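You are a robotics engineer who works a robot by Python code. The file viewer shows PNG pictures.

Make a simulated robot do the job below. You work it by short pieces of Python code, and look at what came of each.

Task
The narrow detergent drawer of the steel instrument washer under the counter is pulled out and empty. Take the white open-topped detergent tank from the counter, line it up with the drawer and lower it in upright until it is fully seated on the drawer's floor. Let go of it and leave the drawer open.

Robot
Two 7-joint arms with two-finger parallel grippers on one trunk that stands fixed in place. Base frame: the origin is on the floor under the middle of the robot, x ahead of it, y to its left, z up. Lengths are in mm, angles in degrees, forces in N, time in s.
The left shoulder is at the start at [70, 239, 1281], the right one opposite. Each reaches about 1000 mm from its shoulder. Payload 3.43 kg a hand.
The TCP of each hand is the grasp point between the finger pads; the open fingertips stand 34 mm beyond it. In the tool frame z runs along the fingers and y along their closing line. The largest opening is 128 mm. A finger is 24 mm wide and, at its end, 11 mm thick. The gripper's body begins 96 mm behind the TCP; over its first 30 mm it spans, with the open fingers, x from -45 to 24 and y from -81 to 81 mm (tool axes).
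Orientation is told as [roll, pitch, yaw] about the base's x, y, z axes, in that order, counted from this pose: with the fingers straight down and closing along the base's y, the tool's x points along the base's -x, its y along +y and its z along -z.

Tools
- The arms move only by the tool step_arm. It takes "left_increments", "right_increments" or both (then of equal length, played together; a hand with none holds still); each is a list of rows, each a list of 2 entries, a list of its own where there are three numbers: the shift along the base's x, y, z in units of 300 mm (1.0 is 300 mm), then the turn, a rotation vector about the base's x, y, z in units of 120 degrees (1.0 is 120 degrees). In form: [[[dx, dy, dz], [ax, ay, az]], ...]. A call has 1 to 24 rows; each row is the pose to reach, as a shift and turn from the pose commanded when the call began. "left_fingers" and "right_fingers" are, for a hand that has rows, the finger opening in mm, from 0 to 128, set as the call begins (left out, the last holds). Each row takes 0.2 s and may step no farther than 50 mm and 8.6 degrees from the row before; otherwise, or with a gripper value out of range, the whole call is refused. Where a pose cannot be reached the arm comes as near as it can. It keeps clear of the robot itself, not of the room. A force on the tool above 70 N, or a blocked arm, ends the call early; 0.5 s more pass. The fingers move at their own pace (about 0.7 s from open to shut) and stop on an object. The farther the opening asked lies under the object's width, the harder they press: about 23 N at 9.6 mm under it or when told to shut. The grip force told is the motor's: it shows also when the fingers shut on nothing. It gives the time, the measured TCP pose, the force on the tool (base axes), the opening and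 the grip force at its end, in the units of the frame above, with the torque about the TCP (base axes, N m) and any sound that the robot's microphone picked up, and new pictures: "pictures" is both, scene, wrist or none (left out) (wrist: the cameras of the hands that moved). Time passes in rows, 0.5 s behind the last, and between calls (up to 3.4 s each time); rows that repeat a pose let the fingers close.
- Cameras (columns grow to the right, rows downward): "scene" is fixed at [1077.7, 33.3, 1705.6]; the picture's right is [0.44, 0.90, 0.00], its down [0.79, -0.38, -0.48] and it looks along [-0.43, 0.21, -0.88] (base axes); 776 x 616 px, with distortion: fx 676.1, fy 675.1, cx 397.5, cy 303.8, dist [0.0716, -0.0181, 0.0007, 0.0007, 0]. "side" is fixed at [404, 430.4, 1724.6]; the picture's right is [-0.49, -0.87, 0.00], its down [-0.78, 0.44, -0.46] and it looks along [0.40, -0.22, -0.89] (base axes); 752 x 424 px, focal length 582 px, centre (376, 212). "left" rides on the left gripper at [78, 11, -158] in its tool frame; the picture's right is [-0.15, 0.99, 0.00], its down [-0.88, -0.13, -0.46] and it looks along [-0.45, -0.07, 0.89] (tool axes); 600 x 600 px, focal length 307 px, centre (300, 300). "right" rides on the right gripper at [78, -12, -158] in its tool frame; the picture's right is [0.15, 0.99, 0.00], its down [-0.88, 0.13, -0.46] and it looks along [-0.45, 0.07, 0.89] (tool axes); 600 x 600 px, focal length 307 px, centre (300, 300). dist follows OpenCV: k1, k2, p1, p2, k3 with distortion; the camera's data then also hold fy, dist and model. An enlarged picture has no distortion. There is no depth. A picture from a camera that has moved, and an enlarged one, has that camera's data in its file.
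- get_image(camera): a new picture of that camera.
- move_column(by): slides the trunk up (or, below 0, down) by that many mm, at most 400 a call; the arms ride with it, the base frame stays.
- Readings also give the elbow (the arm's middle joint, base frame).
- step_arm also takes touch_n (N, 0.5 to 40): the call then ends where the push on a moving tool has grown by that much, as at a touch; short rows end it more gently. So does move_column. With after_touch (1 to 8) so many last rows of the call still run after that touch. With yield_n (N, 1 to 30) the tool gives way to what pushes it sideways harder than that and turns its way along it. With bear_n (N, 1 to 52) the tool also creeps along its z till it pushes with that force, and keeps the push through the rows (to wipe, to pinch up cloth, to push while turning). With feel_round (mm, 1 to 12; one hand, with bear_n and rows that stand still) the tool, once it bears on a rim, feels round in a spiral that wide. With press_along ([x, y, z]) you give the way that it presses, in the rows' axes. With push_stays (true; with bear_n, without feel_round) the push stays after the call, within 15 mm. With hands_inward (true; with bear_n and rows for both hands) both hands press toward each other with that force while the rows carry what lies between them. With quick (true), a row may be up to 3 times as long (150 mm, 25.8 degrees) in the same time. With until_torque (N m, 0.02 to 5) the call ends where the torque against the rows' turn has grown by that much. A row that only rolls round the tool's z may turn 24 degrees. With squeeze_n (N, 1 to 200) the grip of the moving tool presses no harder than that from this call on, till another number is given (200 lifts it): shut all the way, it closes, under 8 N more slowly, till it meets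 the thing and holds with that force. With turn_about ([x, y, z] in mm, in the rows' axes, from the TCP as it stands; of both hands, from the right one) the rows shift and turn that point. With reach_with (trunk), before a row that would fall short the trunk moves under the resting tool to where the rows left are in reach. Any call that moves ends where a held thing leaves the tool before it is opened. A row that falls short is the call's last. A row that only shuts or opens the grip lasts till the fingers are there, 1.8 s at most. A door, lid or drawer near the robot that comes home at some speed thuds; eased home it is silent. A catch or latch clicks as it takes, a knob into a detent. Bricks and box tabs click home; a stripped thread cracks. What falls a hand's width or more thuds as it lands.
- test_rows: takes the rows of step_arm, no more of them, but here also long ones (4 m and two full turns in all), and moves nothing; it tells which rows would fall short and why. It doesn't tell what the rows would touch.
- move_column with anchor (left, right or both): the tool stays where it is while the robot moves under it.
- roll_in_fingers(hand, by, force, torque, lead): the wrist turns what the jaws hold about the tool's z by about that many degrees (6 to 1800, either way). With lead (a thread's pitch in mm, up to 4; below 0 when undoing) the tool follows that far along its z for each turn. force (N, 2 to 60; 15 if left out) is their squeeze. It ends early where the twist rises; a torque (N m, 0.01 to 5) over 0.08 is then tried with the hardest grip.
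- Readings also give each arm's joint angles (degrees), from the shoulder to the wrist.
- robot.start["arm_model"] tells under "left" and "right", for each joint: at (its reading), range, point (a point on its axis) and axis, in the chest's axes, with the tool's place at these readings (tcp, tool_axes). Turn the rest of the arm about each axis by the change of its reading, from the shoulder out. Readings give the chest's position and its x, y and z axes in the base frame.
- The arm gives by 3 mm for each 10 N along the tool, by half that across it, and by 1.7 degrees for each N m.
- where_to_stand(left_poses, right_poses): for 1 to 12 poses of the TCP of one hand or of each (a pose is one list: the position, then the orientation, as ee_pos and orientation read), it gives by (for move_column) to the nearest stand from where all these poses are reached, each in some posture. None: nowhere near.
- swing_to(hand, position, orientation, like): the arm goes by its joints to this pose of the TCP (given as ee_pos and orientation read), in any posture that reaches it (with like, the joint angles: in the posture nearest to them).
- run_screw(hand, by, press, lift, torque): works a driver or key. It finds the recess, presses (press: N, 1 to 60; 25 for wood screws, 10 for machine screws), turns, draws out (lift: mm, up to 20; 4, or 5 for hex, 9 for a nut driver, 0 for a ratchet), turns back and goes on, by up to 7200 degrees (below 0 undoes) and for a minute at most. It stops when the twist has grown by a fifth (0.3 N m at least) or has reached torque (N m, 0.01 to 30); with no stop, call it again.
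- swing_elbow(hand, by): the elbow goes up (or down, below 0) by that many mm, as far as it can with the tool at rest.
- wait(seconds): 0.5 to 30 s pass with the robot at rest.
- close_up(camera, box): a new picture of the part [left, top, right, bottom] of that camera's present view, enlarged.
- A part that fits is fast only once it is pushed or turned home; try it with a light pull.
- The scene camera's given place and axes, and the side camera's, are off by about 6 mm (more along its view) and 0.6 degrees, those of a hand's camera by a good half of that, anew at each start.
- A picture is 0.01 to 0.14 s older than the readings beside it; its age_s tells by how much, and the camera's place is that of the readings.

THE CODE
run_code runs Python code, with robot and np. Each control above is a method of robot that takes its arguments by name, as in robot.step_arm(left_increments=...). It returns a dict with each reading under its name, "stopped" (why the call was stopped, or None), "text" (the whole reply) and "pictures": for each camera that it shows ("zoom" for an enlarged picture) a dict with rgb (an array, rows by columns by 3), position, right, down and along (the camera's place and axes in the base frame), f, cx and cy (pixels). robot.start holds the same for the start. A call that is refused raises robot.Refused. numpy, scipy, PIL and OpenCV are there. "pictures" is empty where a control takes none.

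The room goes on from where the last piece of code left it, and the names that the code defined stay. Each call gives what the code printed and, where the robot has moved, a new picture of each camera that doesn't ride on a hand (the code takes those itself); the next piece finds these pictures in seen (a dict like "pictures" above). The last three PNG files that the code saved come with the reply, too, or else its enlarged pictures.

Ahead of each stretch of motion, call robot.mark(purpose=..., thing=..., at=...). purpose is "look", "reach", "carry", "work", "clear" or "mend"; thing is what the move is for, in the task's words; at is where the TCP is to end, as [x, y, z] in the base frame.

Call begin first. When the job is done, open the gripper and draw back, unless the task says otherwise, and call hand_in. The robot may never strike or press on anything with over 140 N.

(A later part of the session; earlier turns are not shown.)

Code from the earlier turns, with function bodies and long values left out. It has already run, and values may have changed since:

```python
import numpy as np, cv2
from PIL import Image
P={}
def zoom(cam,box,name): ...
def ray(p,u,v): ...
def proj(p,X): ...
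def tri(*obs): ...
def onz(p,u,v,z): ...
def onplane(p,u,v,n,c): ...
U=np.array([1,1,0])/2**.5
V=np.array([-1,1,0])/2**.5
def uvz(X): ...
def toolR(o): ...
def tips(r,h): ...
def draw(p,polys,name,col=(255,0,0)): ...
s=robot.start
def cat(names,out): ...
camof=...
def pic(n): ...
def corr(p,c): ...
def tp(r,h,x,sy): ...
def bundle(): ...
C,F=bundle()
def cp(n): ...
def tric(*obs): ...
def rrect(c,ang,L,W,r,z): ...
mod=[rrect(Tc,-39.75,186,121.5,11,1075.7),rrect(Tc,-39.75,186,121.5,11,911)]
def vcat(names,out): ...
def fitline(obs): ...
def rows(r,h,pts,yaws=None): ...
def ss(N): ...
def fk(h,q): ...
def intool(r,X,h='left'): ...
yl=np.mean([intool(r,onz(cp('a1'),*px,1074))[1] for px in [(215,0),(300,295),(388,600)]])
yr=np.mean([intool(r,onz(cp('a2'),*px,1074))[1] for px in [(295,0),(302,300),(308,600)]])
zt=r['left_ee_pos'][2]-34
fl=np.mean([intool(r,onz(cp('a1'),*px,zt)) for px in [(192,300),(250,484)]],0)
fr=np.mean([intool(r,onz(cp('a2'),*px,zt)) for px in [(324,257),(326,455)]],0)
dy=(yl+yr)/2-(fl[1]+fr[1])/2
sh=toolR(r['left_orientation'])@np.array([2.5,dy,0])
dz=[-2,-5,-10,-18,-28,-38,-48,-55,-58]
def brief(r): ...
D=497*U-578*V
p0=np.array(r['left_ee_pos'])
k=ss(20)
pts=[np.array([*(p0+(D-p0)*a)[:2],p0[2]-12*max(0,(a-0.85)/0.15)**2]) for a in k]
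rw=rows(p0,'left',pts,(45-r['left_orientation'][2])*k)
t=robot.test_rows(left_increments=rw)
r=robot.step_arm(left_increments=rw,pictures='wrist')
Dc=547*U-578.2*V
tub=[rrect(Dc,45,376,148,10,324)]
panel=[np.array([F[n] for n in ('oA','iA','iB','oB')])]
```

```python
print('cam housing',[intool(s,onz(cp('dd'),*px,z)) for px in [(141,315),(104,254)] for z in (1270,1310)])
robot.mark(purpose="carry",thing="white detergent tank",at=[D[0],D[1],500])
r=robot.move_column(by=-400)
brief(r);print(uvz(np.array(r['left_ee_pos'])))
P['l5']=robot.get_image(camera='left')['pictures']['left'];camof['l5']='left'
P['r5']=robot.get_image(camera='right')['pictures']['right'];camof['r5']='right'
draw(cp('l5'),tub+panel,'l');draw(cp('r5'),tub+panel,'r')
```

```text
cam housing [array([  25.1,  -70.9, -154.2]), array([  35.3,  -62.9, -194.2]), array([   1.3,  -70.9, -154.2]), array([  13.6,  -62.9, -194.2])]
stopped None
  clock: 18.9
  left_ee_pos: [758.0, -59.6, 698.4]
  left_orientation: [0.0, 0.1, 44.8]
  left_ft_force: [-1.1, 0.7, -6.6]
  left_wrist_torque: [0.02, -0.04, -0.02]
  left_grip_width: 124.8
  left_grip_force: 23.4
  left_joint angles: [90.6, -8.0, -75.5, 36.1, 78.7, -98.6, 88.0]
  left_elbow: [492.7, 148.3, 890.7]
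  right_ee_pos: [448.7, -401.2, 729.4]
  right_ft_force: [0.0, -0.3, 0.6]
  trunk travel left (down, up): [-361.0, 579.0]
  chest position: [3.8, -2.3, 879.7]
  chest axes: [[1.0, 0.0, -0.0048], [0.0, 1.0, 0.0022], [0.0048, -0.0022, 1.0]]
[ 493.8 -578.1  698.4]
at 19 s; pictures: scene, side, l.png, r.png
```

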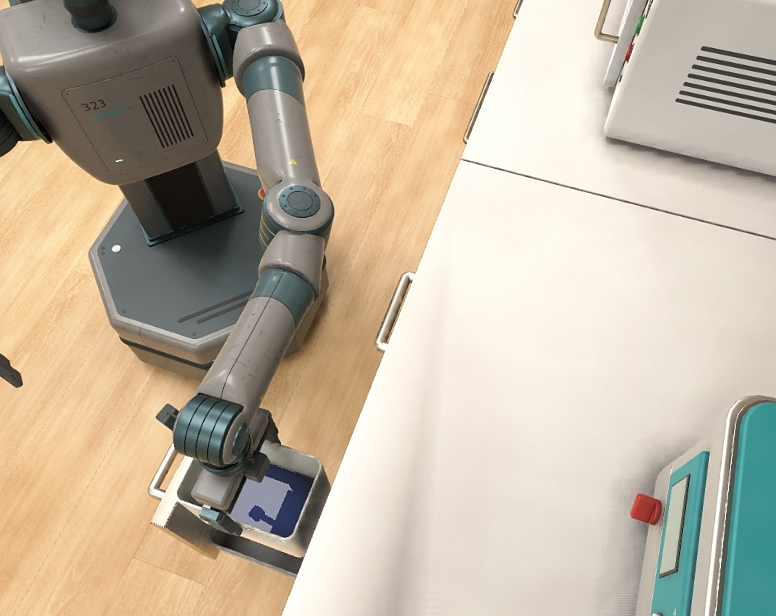

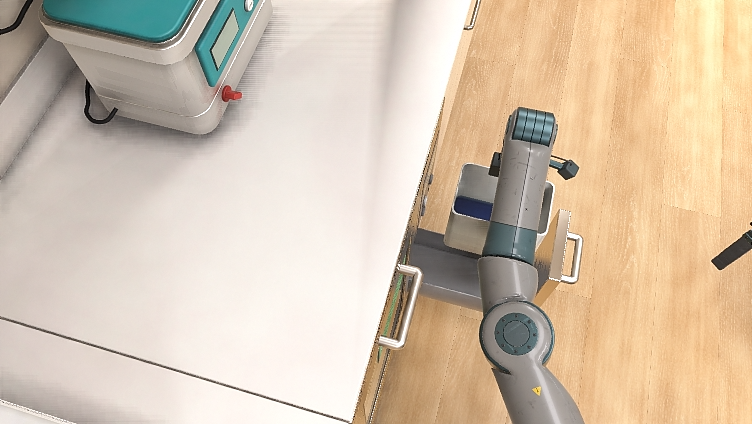

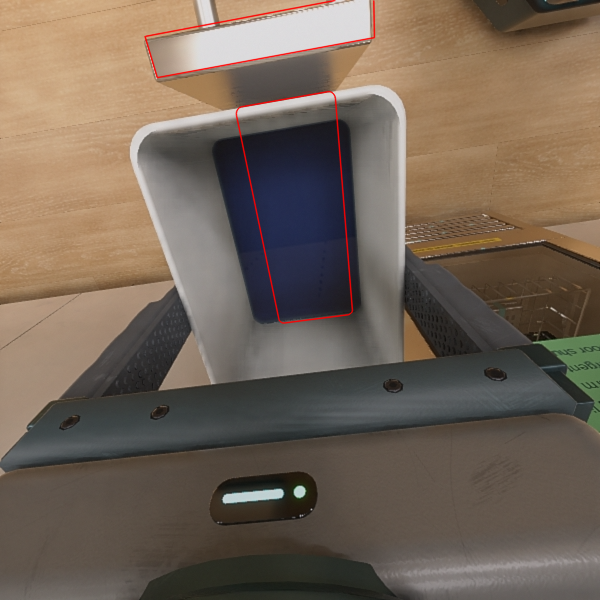

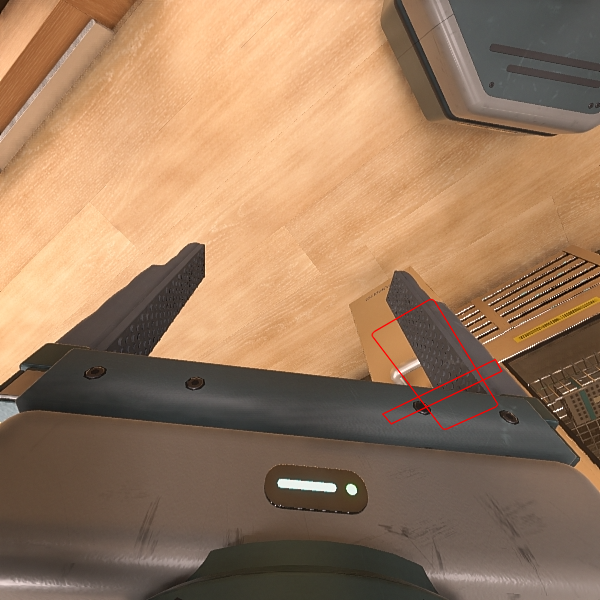

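```python
X,e=tric(('side',579,168),('scene',156,416));print('camera outer',uvz(X),e)
print('door frame',onz(cp('r5'),112,27,0))
print('panel by hand cam',uvz(onz(cp('l5'),156,80,560)),uvz(onz(cp('l5'),374,40,560)))
assert uvz(X)[0]>372
r=robot.move_column(by=-195)
brief(r);print(uvz(np.array(r['left_ee_pos'])))
P['l6']=robot.get_image(camera='left')['pictures']['left'];camof['l6']='left'
draw(cp('l6'),tub,'l')
def tankmod(r):
    p=np.array(r['left_ee_pos']);y=r['left_orientation'][2]
    return [rrect(p,y,188,124.8,11,p[2]+8),rrect(p,y,188,124.8,11,p[2]-152)]
zoom('scene',[170,440,350,600],'s6');camof['s6']='scene';draw(cp('s6'),tub+tankmod(r),'s6')
zoom('side',[400,195,600,345],'d6');camof['d6']='side';draw(cp('d6'),tub+tankmod(r),'d6')
```

```text
camera outer [ 397.5 -571.5  874.2] [0.3 0.3]
door frame [ 200.7 -865.6    0. ]
panel by hand cam [ 358.4 -671.   560. ] [ 358.4 -498.6  560. ]
stopped None
  clock: 21.6
  left_ee_pos: [758.0, -58.3, 503.1]
  left_orientation: [0.0, 0.1, 44.8]
  left_ft_force: [-0.4, -0.5, -5.2]
  left_wrist_torque: [0.05, -0.03, 0.0]
  left_grip_width: 124.8
  left_grip_force: 22.8
  left_joint angles: [90.8, -8.2, -75.5, 35.4, 78.7, -98.6, 87.6]
  left_elbow: [488.7, 146.8, 696.9]
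  right_ee_pos: [447.7, -401.0, 535.8]
  right_ft_force: [-0.1, -0.7, -0.1]
  trunk travel left (down, up): [-166.0, 774.0]
  chest position: [3.6, -1.1, 683.0]
  chest axes: [[1.0, 0.0, -0.0048], [0.0, 1.0, 0.0022], [0.0048, -0.0022, 1.0]]
[ 494.8 -577.2  503.1]
s6 {'position': array([1077.7,   33.3, 1705.6]), 'right': array([0.4, 0.9, 0. ]), 'down': array([ 0.8, -0.4, -0.5]), 'along': array([-0.4,  0.2, -0.9]), 'f': 2640.5, 'cx': 919.5, 'cy': -527.1, 'age_s': 0.028, 'rgb': (616, 776, 3)}
d6 {'position': array([ 404. ,  430.4, 1724.6]), 'right': array([-0.5, -0.9,  0. ]), 'down': array([-0.8,  0.4, -0.5]), 'along': array([ 0.4, -0.2, -0.9]), 'f': 1646.4, 'cx': 25.5, 'cy': 48.1, 'age_s': 0.029, 'rgb': (424, 752, 3)}
at 22 s; pictures: scene, side, l.png, s6.png, d6.png
```

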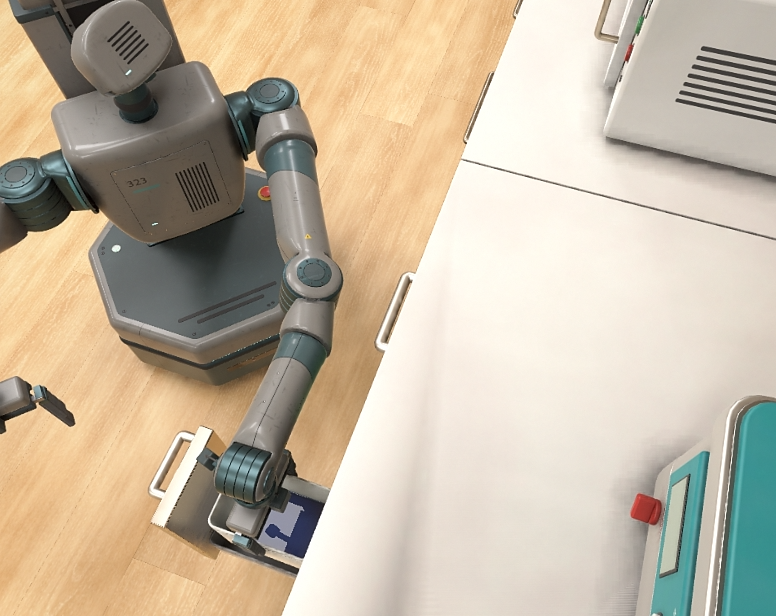

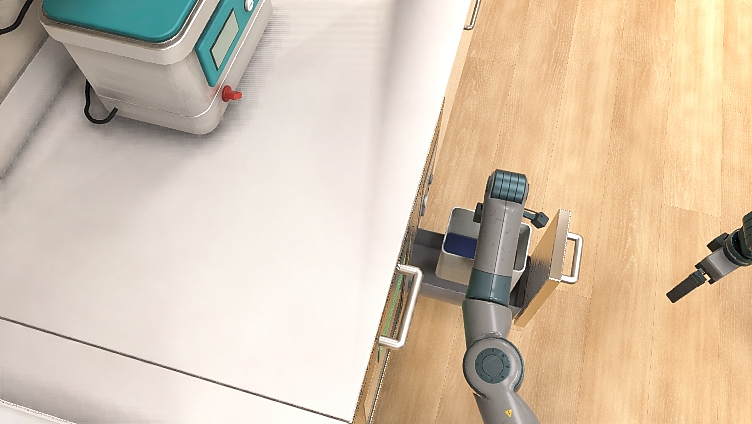

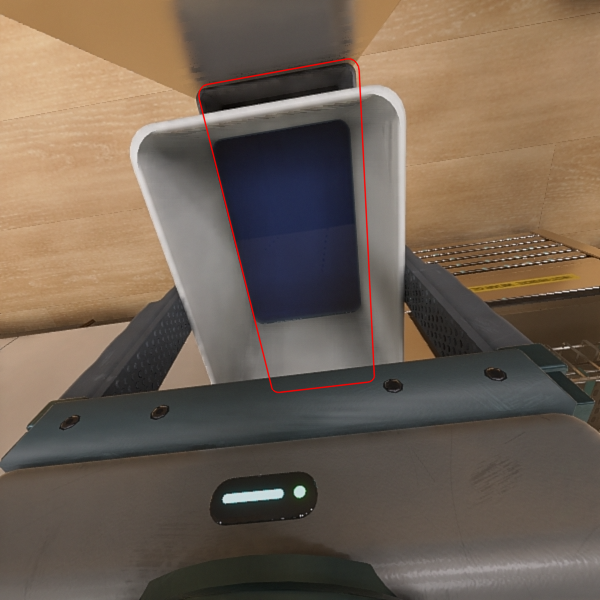

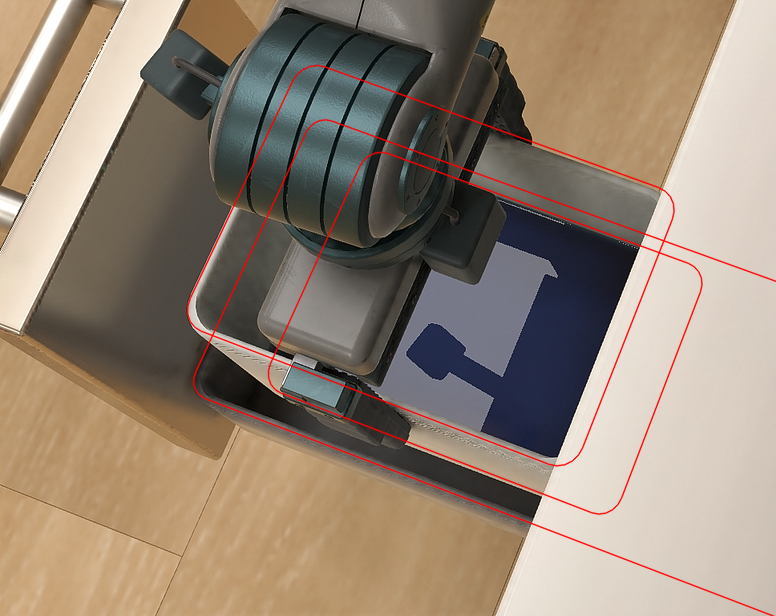

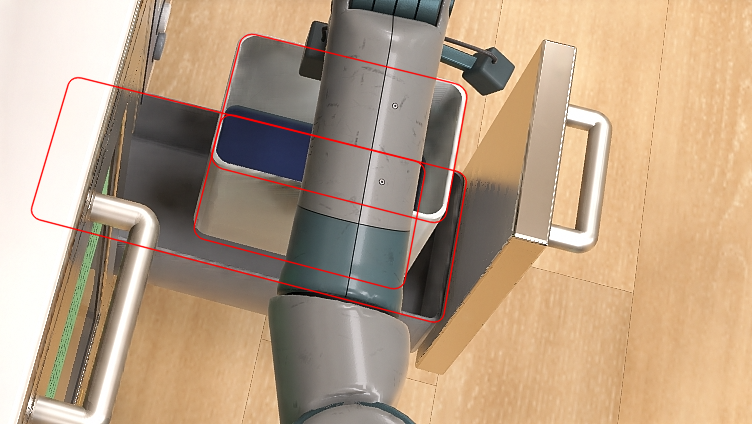

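```python
sh=-1.0*V+1.0*U
dz=[-5,-15,-28,-42,-56,-70,-84,-96,-104,-108]+[-108-2*i for i in range(1,15)]
rw=rows([0,0,0],'left',[sh*min(1,(i+1)/2)+[0,0,z] for i,z in enumerate(dz)],[0.15]*24)
t=robot.test_rows(left_increments=rw);print(t['text'])
assert 'every row' in t['text']
robot.mark(purpose="carry",thing="white detergent tank",at=[759.4,-58.3,385])
r=robot.step_arm(left_increments=rw,touch_n=4,pictures='wrist')
brief(r);print(uvz(np.array(r['left_ee_pos'])))
P['l7']=r['pictures']['left'];camof['l7']='left'
draw(cp('l7'),[],'l')
zoom('scene',[170,440,350,600],'s7');camof['s7']='scene'
zoom('side',[400,195,600,345],'d7');camof['d7']='side'
```

```text
every row is in reach
stopped stopped in row 20 (left hand): the force on the tool changed by as much as was asked; the commanded pose now lies on the row's line, as far along as the tool got
  clock: 28.5
  left_ee_pos: [760.5, -57.3, 380.8]
  left_orientation: [0.0, 0.2, 45.4]
  left_ft_force: [-0.7, 0.3, -4.3]
  left_wrist_torque: [-0.01, 0.02, 0.03]
  left_grip_width: 124.8
  left_grip_force: 23.3
  left_joint angles: [81.0, -8.5, -76.6, 34.3, 73.0, -90.5, 86.9]
  left_elbow: [482.7, 145.0, 623.6]
  right_ee_pos: [447.2, -402.2, 534.3]
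  right_ft_force: [-0.9, 0.0, 0.4]
  left joints allow a turn about the tool's z of: [260.0, -90.0]
  trunk travel left (down, up): [-164.0, 776.0]
  chest position: [3.5, -1.1, 682.9]
  chest axes: [[1.0, 0.0, -0.0046], [0.0, 1.0, 0.0022], [0.0046, -0.0022, 1.0]]
  stopped in row 20 (left hand): the force on the tool changed by as much as was asked; the commanded pose now lies on the row's line, as far along as the tool got
[ 497.2 -578.3  380.8]
s7 {'position': array([1077.7,   33.3, 1705.6]), 'right': array([0.4, 0.9, 0. ]), 'down': array([ 0.8, -0.4, -0.5]), 'along': array([-0.4,  0.2, -0.9]), 'f': 2640.5, 'cx': 919.5, 'cy': -527.1, 'age_s': 0.021, 'rgb': (616, 776, 3)}
d7 {'position': array([ 404. ,  430.4, 1724.6]), 'right': array([-0.5, -0.9,  0. ]), 'down': array([-0.8,  0.4, -0.5]), 'along': array([ 0.4, -0.2, -0.9]), 'f': 1646.4, 'cx': 25.5, 'cy': 48.1, 'age_s': 0.022, 'rgb': (424, 752, 3)}
at 28 s; pictures: scene, side, l.png, s7.png, d7.png
```

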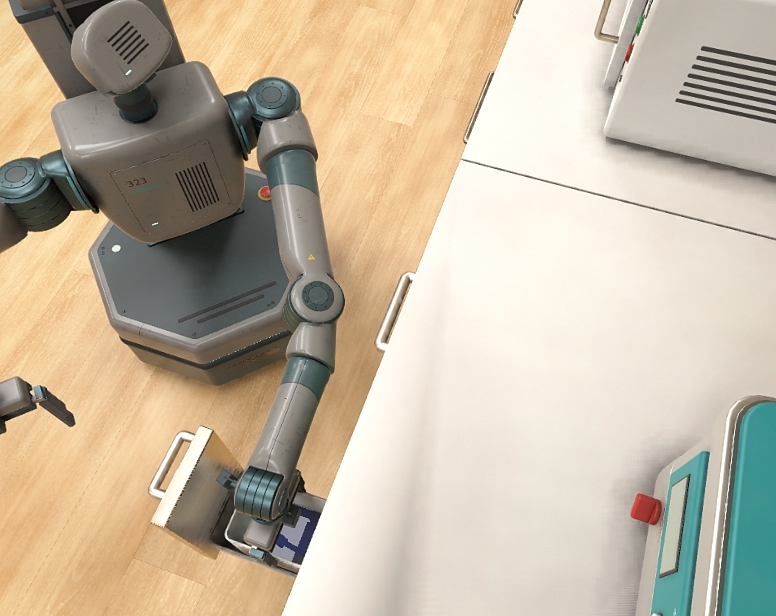

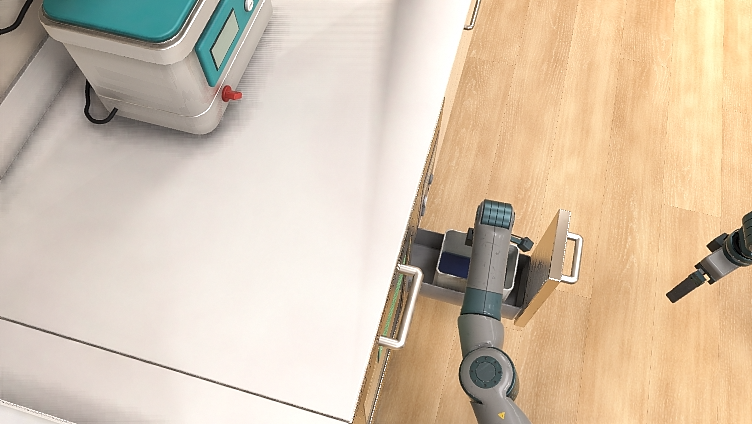

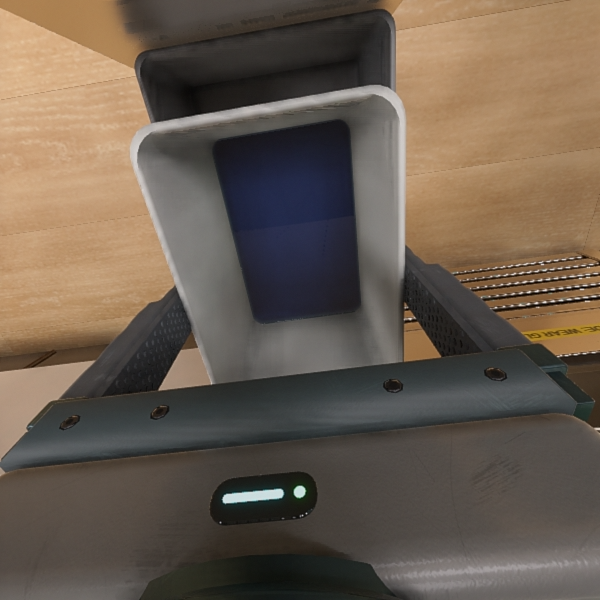

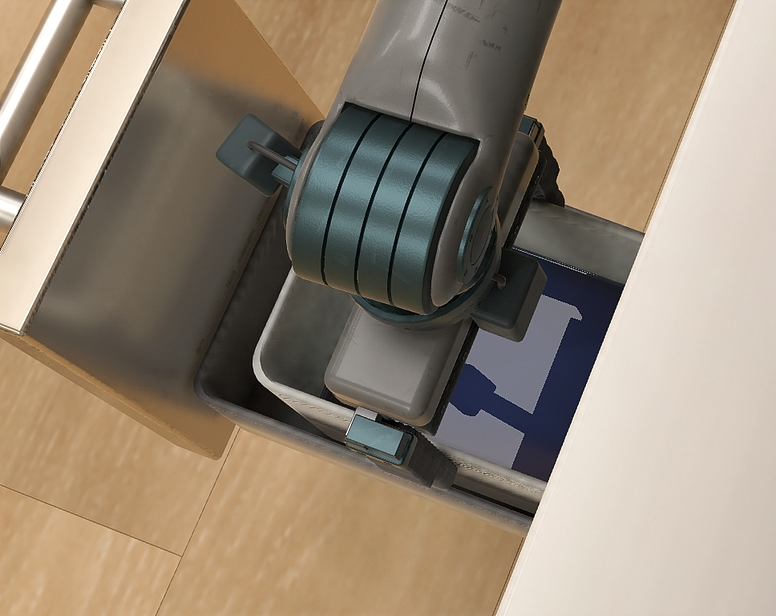

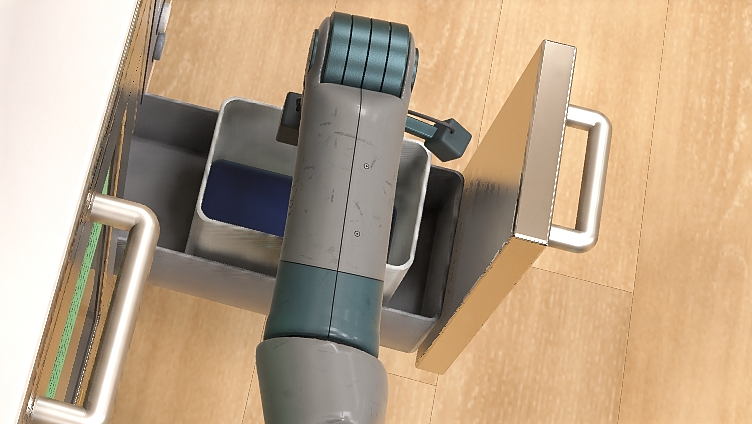

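```python
robot.mark(purpose="carry",thing="white detergent tank",at=[760.5,-57.3,378.5])
r=robot.step_arm(left_increments=rows([0,0,0],'left',[[0,0,-1.3],[0,0,-2.5]]))
brief(r)
```

```text
stopped None
  clock: 29.2
  left_ee_pos: [760.7, -57.7, 380.8]
  left_orientation: [-0.1, 0.2, 45.1]
  left_ft_force: [-0.3, -1.2, 0.0]
  left_wrist_torque: [-0.02, -0.52, -0.15]
  left_grip_width: 124.8
  left_grip_force: 22.9
  left_joint angles: [81.0, -8.8, -76.6, 33.8, 72.9, -90.4, 86.4]
  left_elbow: [484.8, 142.8, 625.9]
  right_ee_pos: [447.0, -402.2, 534.6]
  right_ft_force: [0.0, 0.2, 0.9]
  left joints allow a turn about the tool's z of: [260.0, -90.0]
  trunk travel left (down, up): [-164.0, 776.0]
  chest position: [3.2, -1.1, 683.1]
  chest axes: [[1.0, 0.0, -0.004], [0.0, 1.0, 0.0021], [0.004, -0.0021, 1.0]]
at 29 s; pictures: scene, side
```

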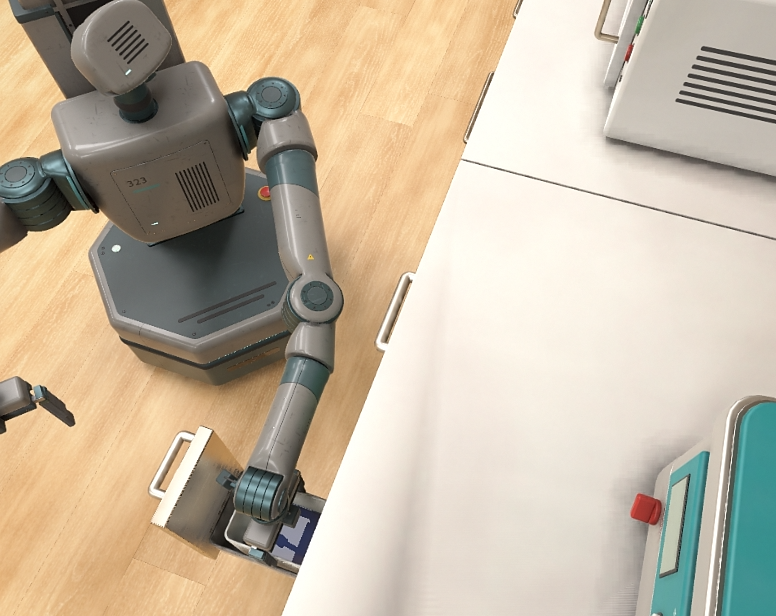

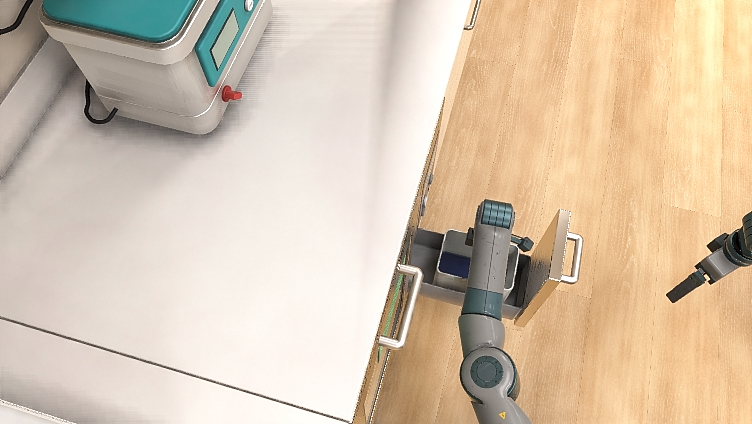

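```python
dz=[4,12,24,38,54,74,100,128,153,172,180]
pts=[np.array([0,0,z])+V*25*max(0,(z-60)/120) for z in dz]
rw=rows([0,0,0],'left',pts)
t=robot.test_rows(left_increments=rw);print(t['text'])
assert 'every row' in t['text']
robot.mark(purpose="clear",thing="white detergent tank",at=(np.array(r['left_ee_pos'])+pts[-1]).tolist())
r=robot.step_arm(left_increments=[[[0,0,0],[0,0,0]]],left_fingers=128)
brief(r)
assert r['left_grip_width']>127 and r['left_grip_force']<3
r=robot.step_arm(left_increments=rw,pictures='wrist')
brief(r)
P['l8']=r['pictures']['left'];camof['l8']='left'
seat=[rrect([760.3,-57.7],45,188,124.8,11,389)]
draw(cp('l8'),seat+tub,'l')
zoom('scene',[135,405,345,605],'s8');camof['s8']='scene';draw(cp('s8'),seat+panel,'s8')
zoom('side',[400,195,600,345],'d8');camof['d8']='side';draw(cp('d8'),seat+panel,'d8')
```

```text
every row is in reach
stopped None
  clock: 31.3
  left_ee_pos: [760.5, -58.1, 381.5]
  left_orientation: [0.0, 0.2, 45.1]
  left_ft_force: [-0.7, 0.5, 0.6]
  left_mean force: [0.18, 0.37, -0.67]
  left_wrist_torque: [-0.02, -0.01, -0.05]
  left_grip_width: 128.0
  left_grip_force: 0.0
  left_joint angles: [81.1, -8.9, -76.5, 33.4, 72.8, -90.5, 86.2]
  left_elbow: [485.7, 140.3, 624.5]
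  right_ee_pos: [447.1, -402.2, 534.5]
  right_ft_force: [-0.7, 0.0, -0.1]
  left joints allow a turn about the tool's z of: [250.0, -90.0]
  trunk travel left (down, up): [-164.0, 776.0]
  chest position: [3.2, -1.1, 683.0]
  chest axes: [[1.0, 0.0, -0.0041], [0.0, 1.0, 0.0022], [0.0041, -0.0022, 1.0]]
stopped None
  clock: 34.1
  left_ee_pos: [742.4, -39.2, 557.3]
  left_orientation: [0.0, 0.2, 45.1]
  left_ft_force: [-0.1, -0.2, 0.6]
  left_wrist_torque: [-0.02, 0.0, 0.0]
  left_grip_width: 128.0
  left_grip_force: 0.0
  left_joint angles: [92.9, -3.7, -71.1, 44.6, 78.6, -104.9, 92.4]
  left_elbow: [496.5, 182.7, 716.4]
  right_ee_pos: [447.2, -402.2, 534.5]
  right_ft_force: [-0.5, -0.1, 0.6]
  left joints allow a turn about the tool's z of: [260.0, -80.0]
  trunk travel left (down, up): [-164.0, 776.0]
  chest position: [3.2, -1.0, 682.5]
  chest axes: [[1.0, 0.0, -0.0041], [0.0, 1.0, 0.002], [0.0041, -0.002, 1.0]]
s8 {'position': array([1077.7,   33.3, 1705.6]), 'right': array([0.4, 0.9, 0. ]), 'down': array([ 0.8, -0.4, -0.5]), 'along': array([-0.4,  0.2, -0.9]), 'f': 2110.7, 'cx': 874.2, 'cy': -312.7, 'age_s': 0.04, 'rgb': (616, 776, 3)}
d8 {'position': array([ 404. ,  430.4, 1724.6]), 'right': array([-0.5, -0.9,  0. ]), 'down': array([-0.8,  0.4, -0.5]), 'along': array([ 0.4, -0.2, -0.9]), 'f': 1646.4, 'cx': 25.5, 'cy': 48.1, 'age_s': 0.04, 'rgb': (424, 752, 3)}
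at 34 s; pictures: scene, side, l.png, s8.png, d8.png
```

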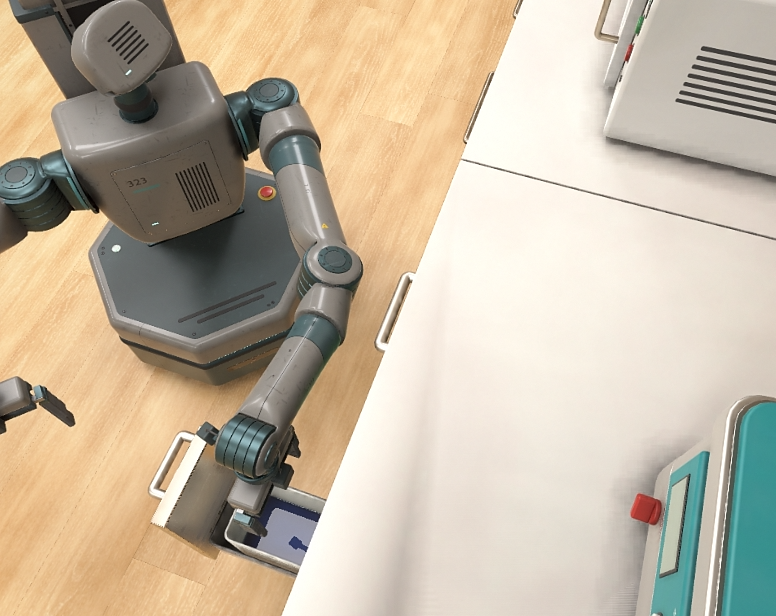

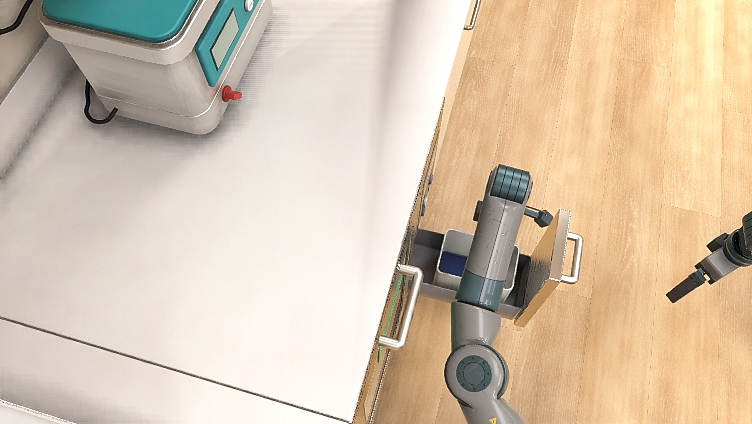

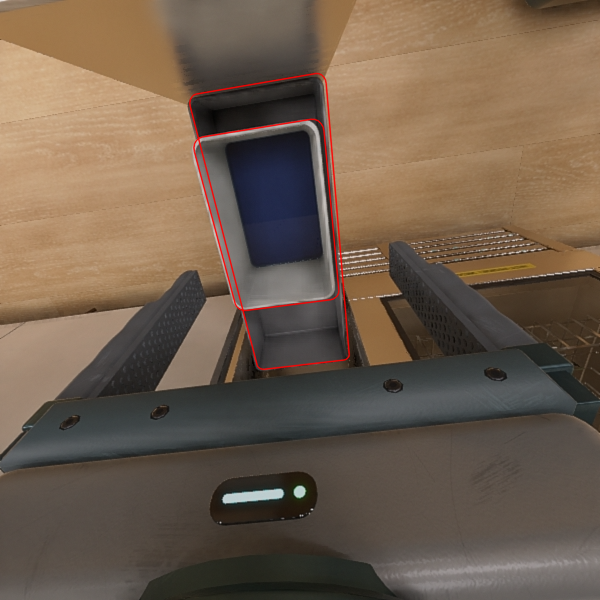

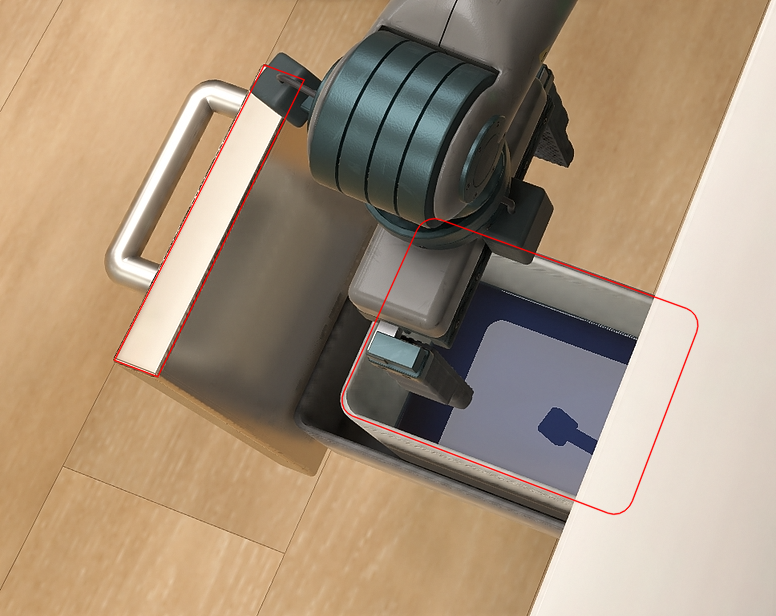

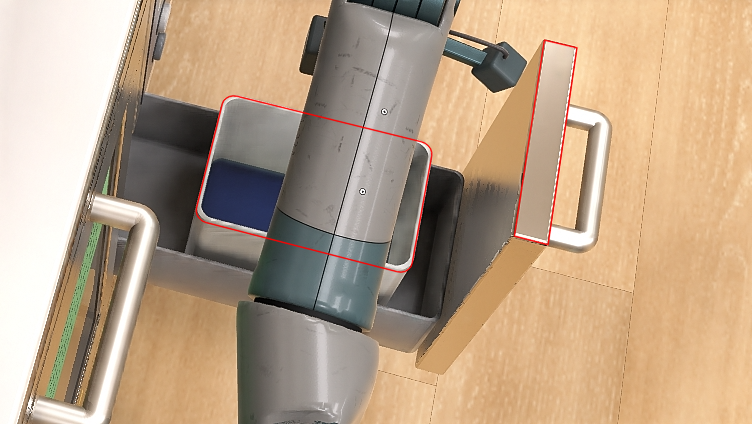

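Request:
hand_in()

```text
Handed in.
```

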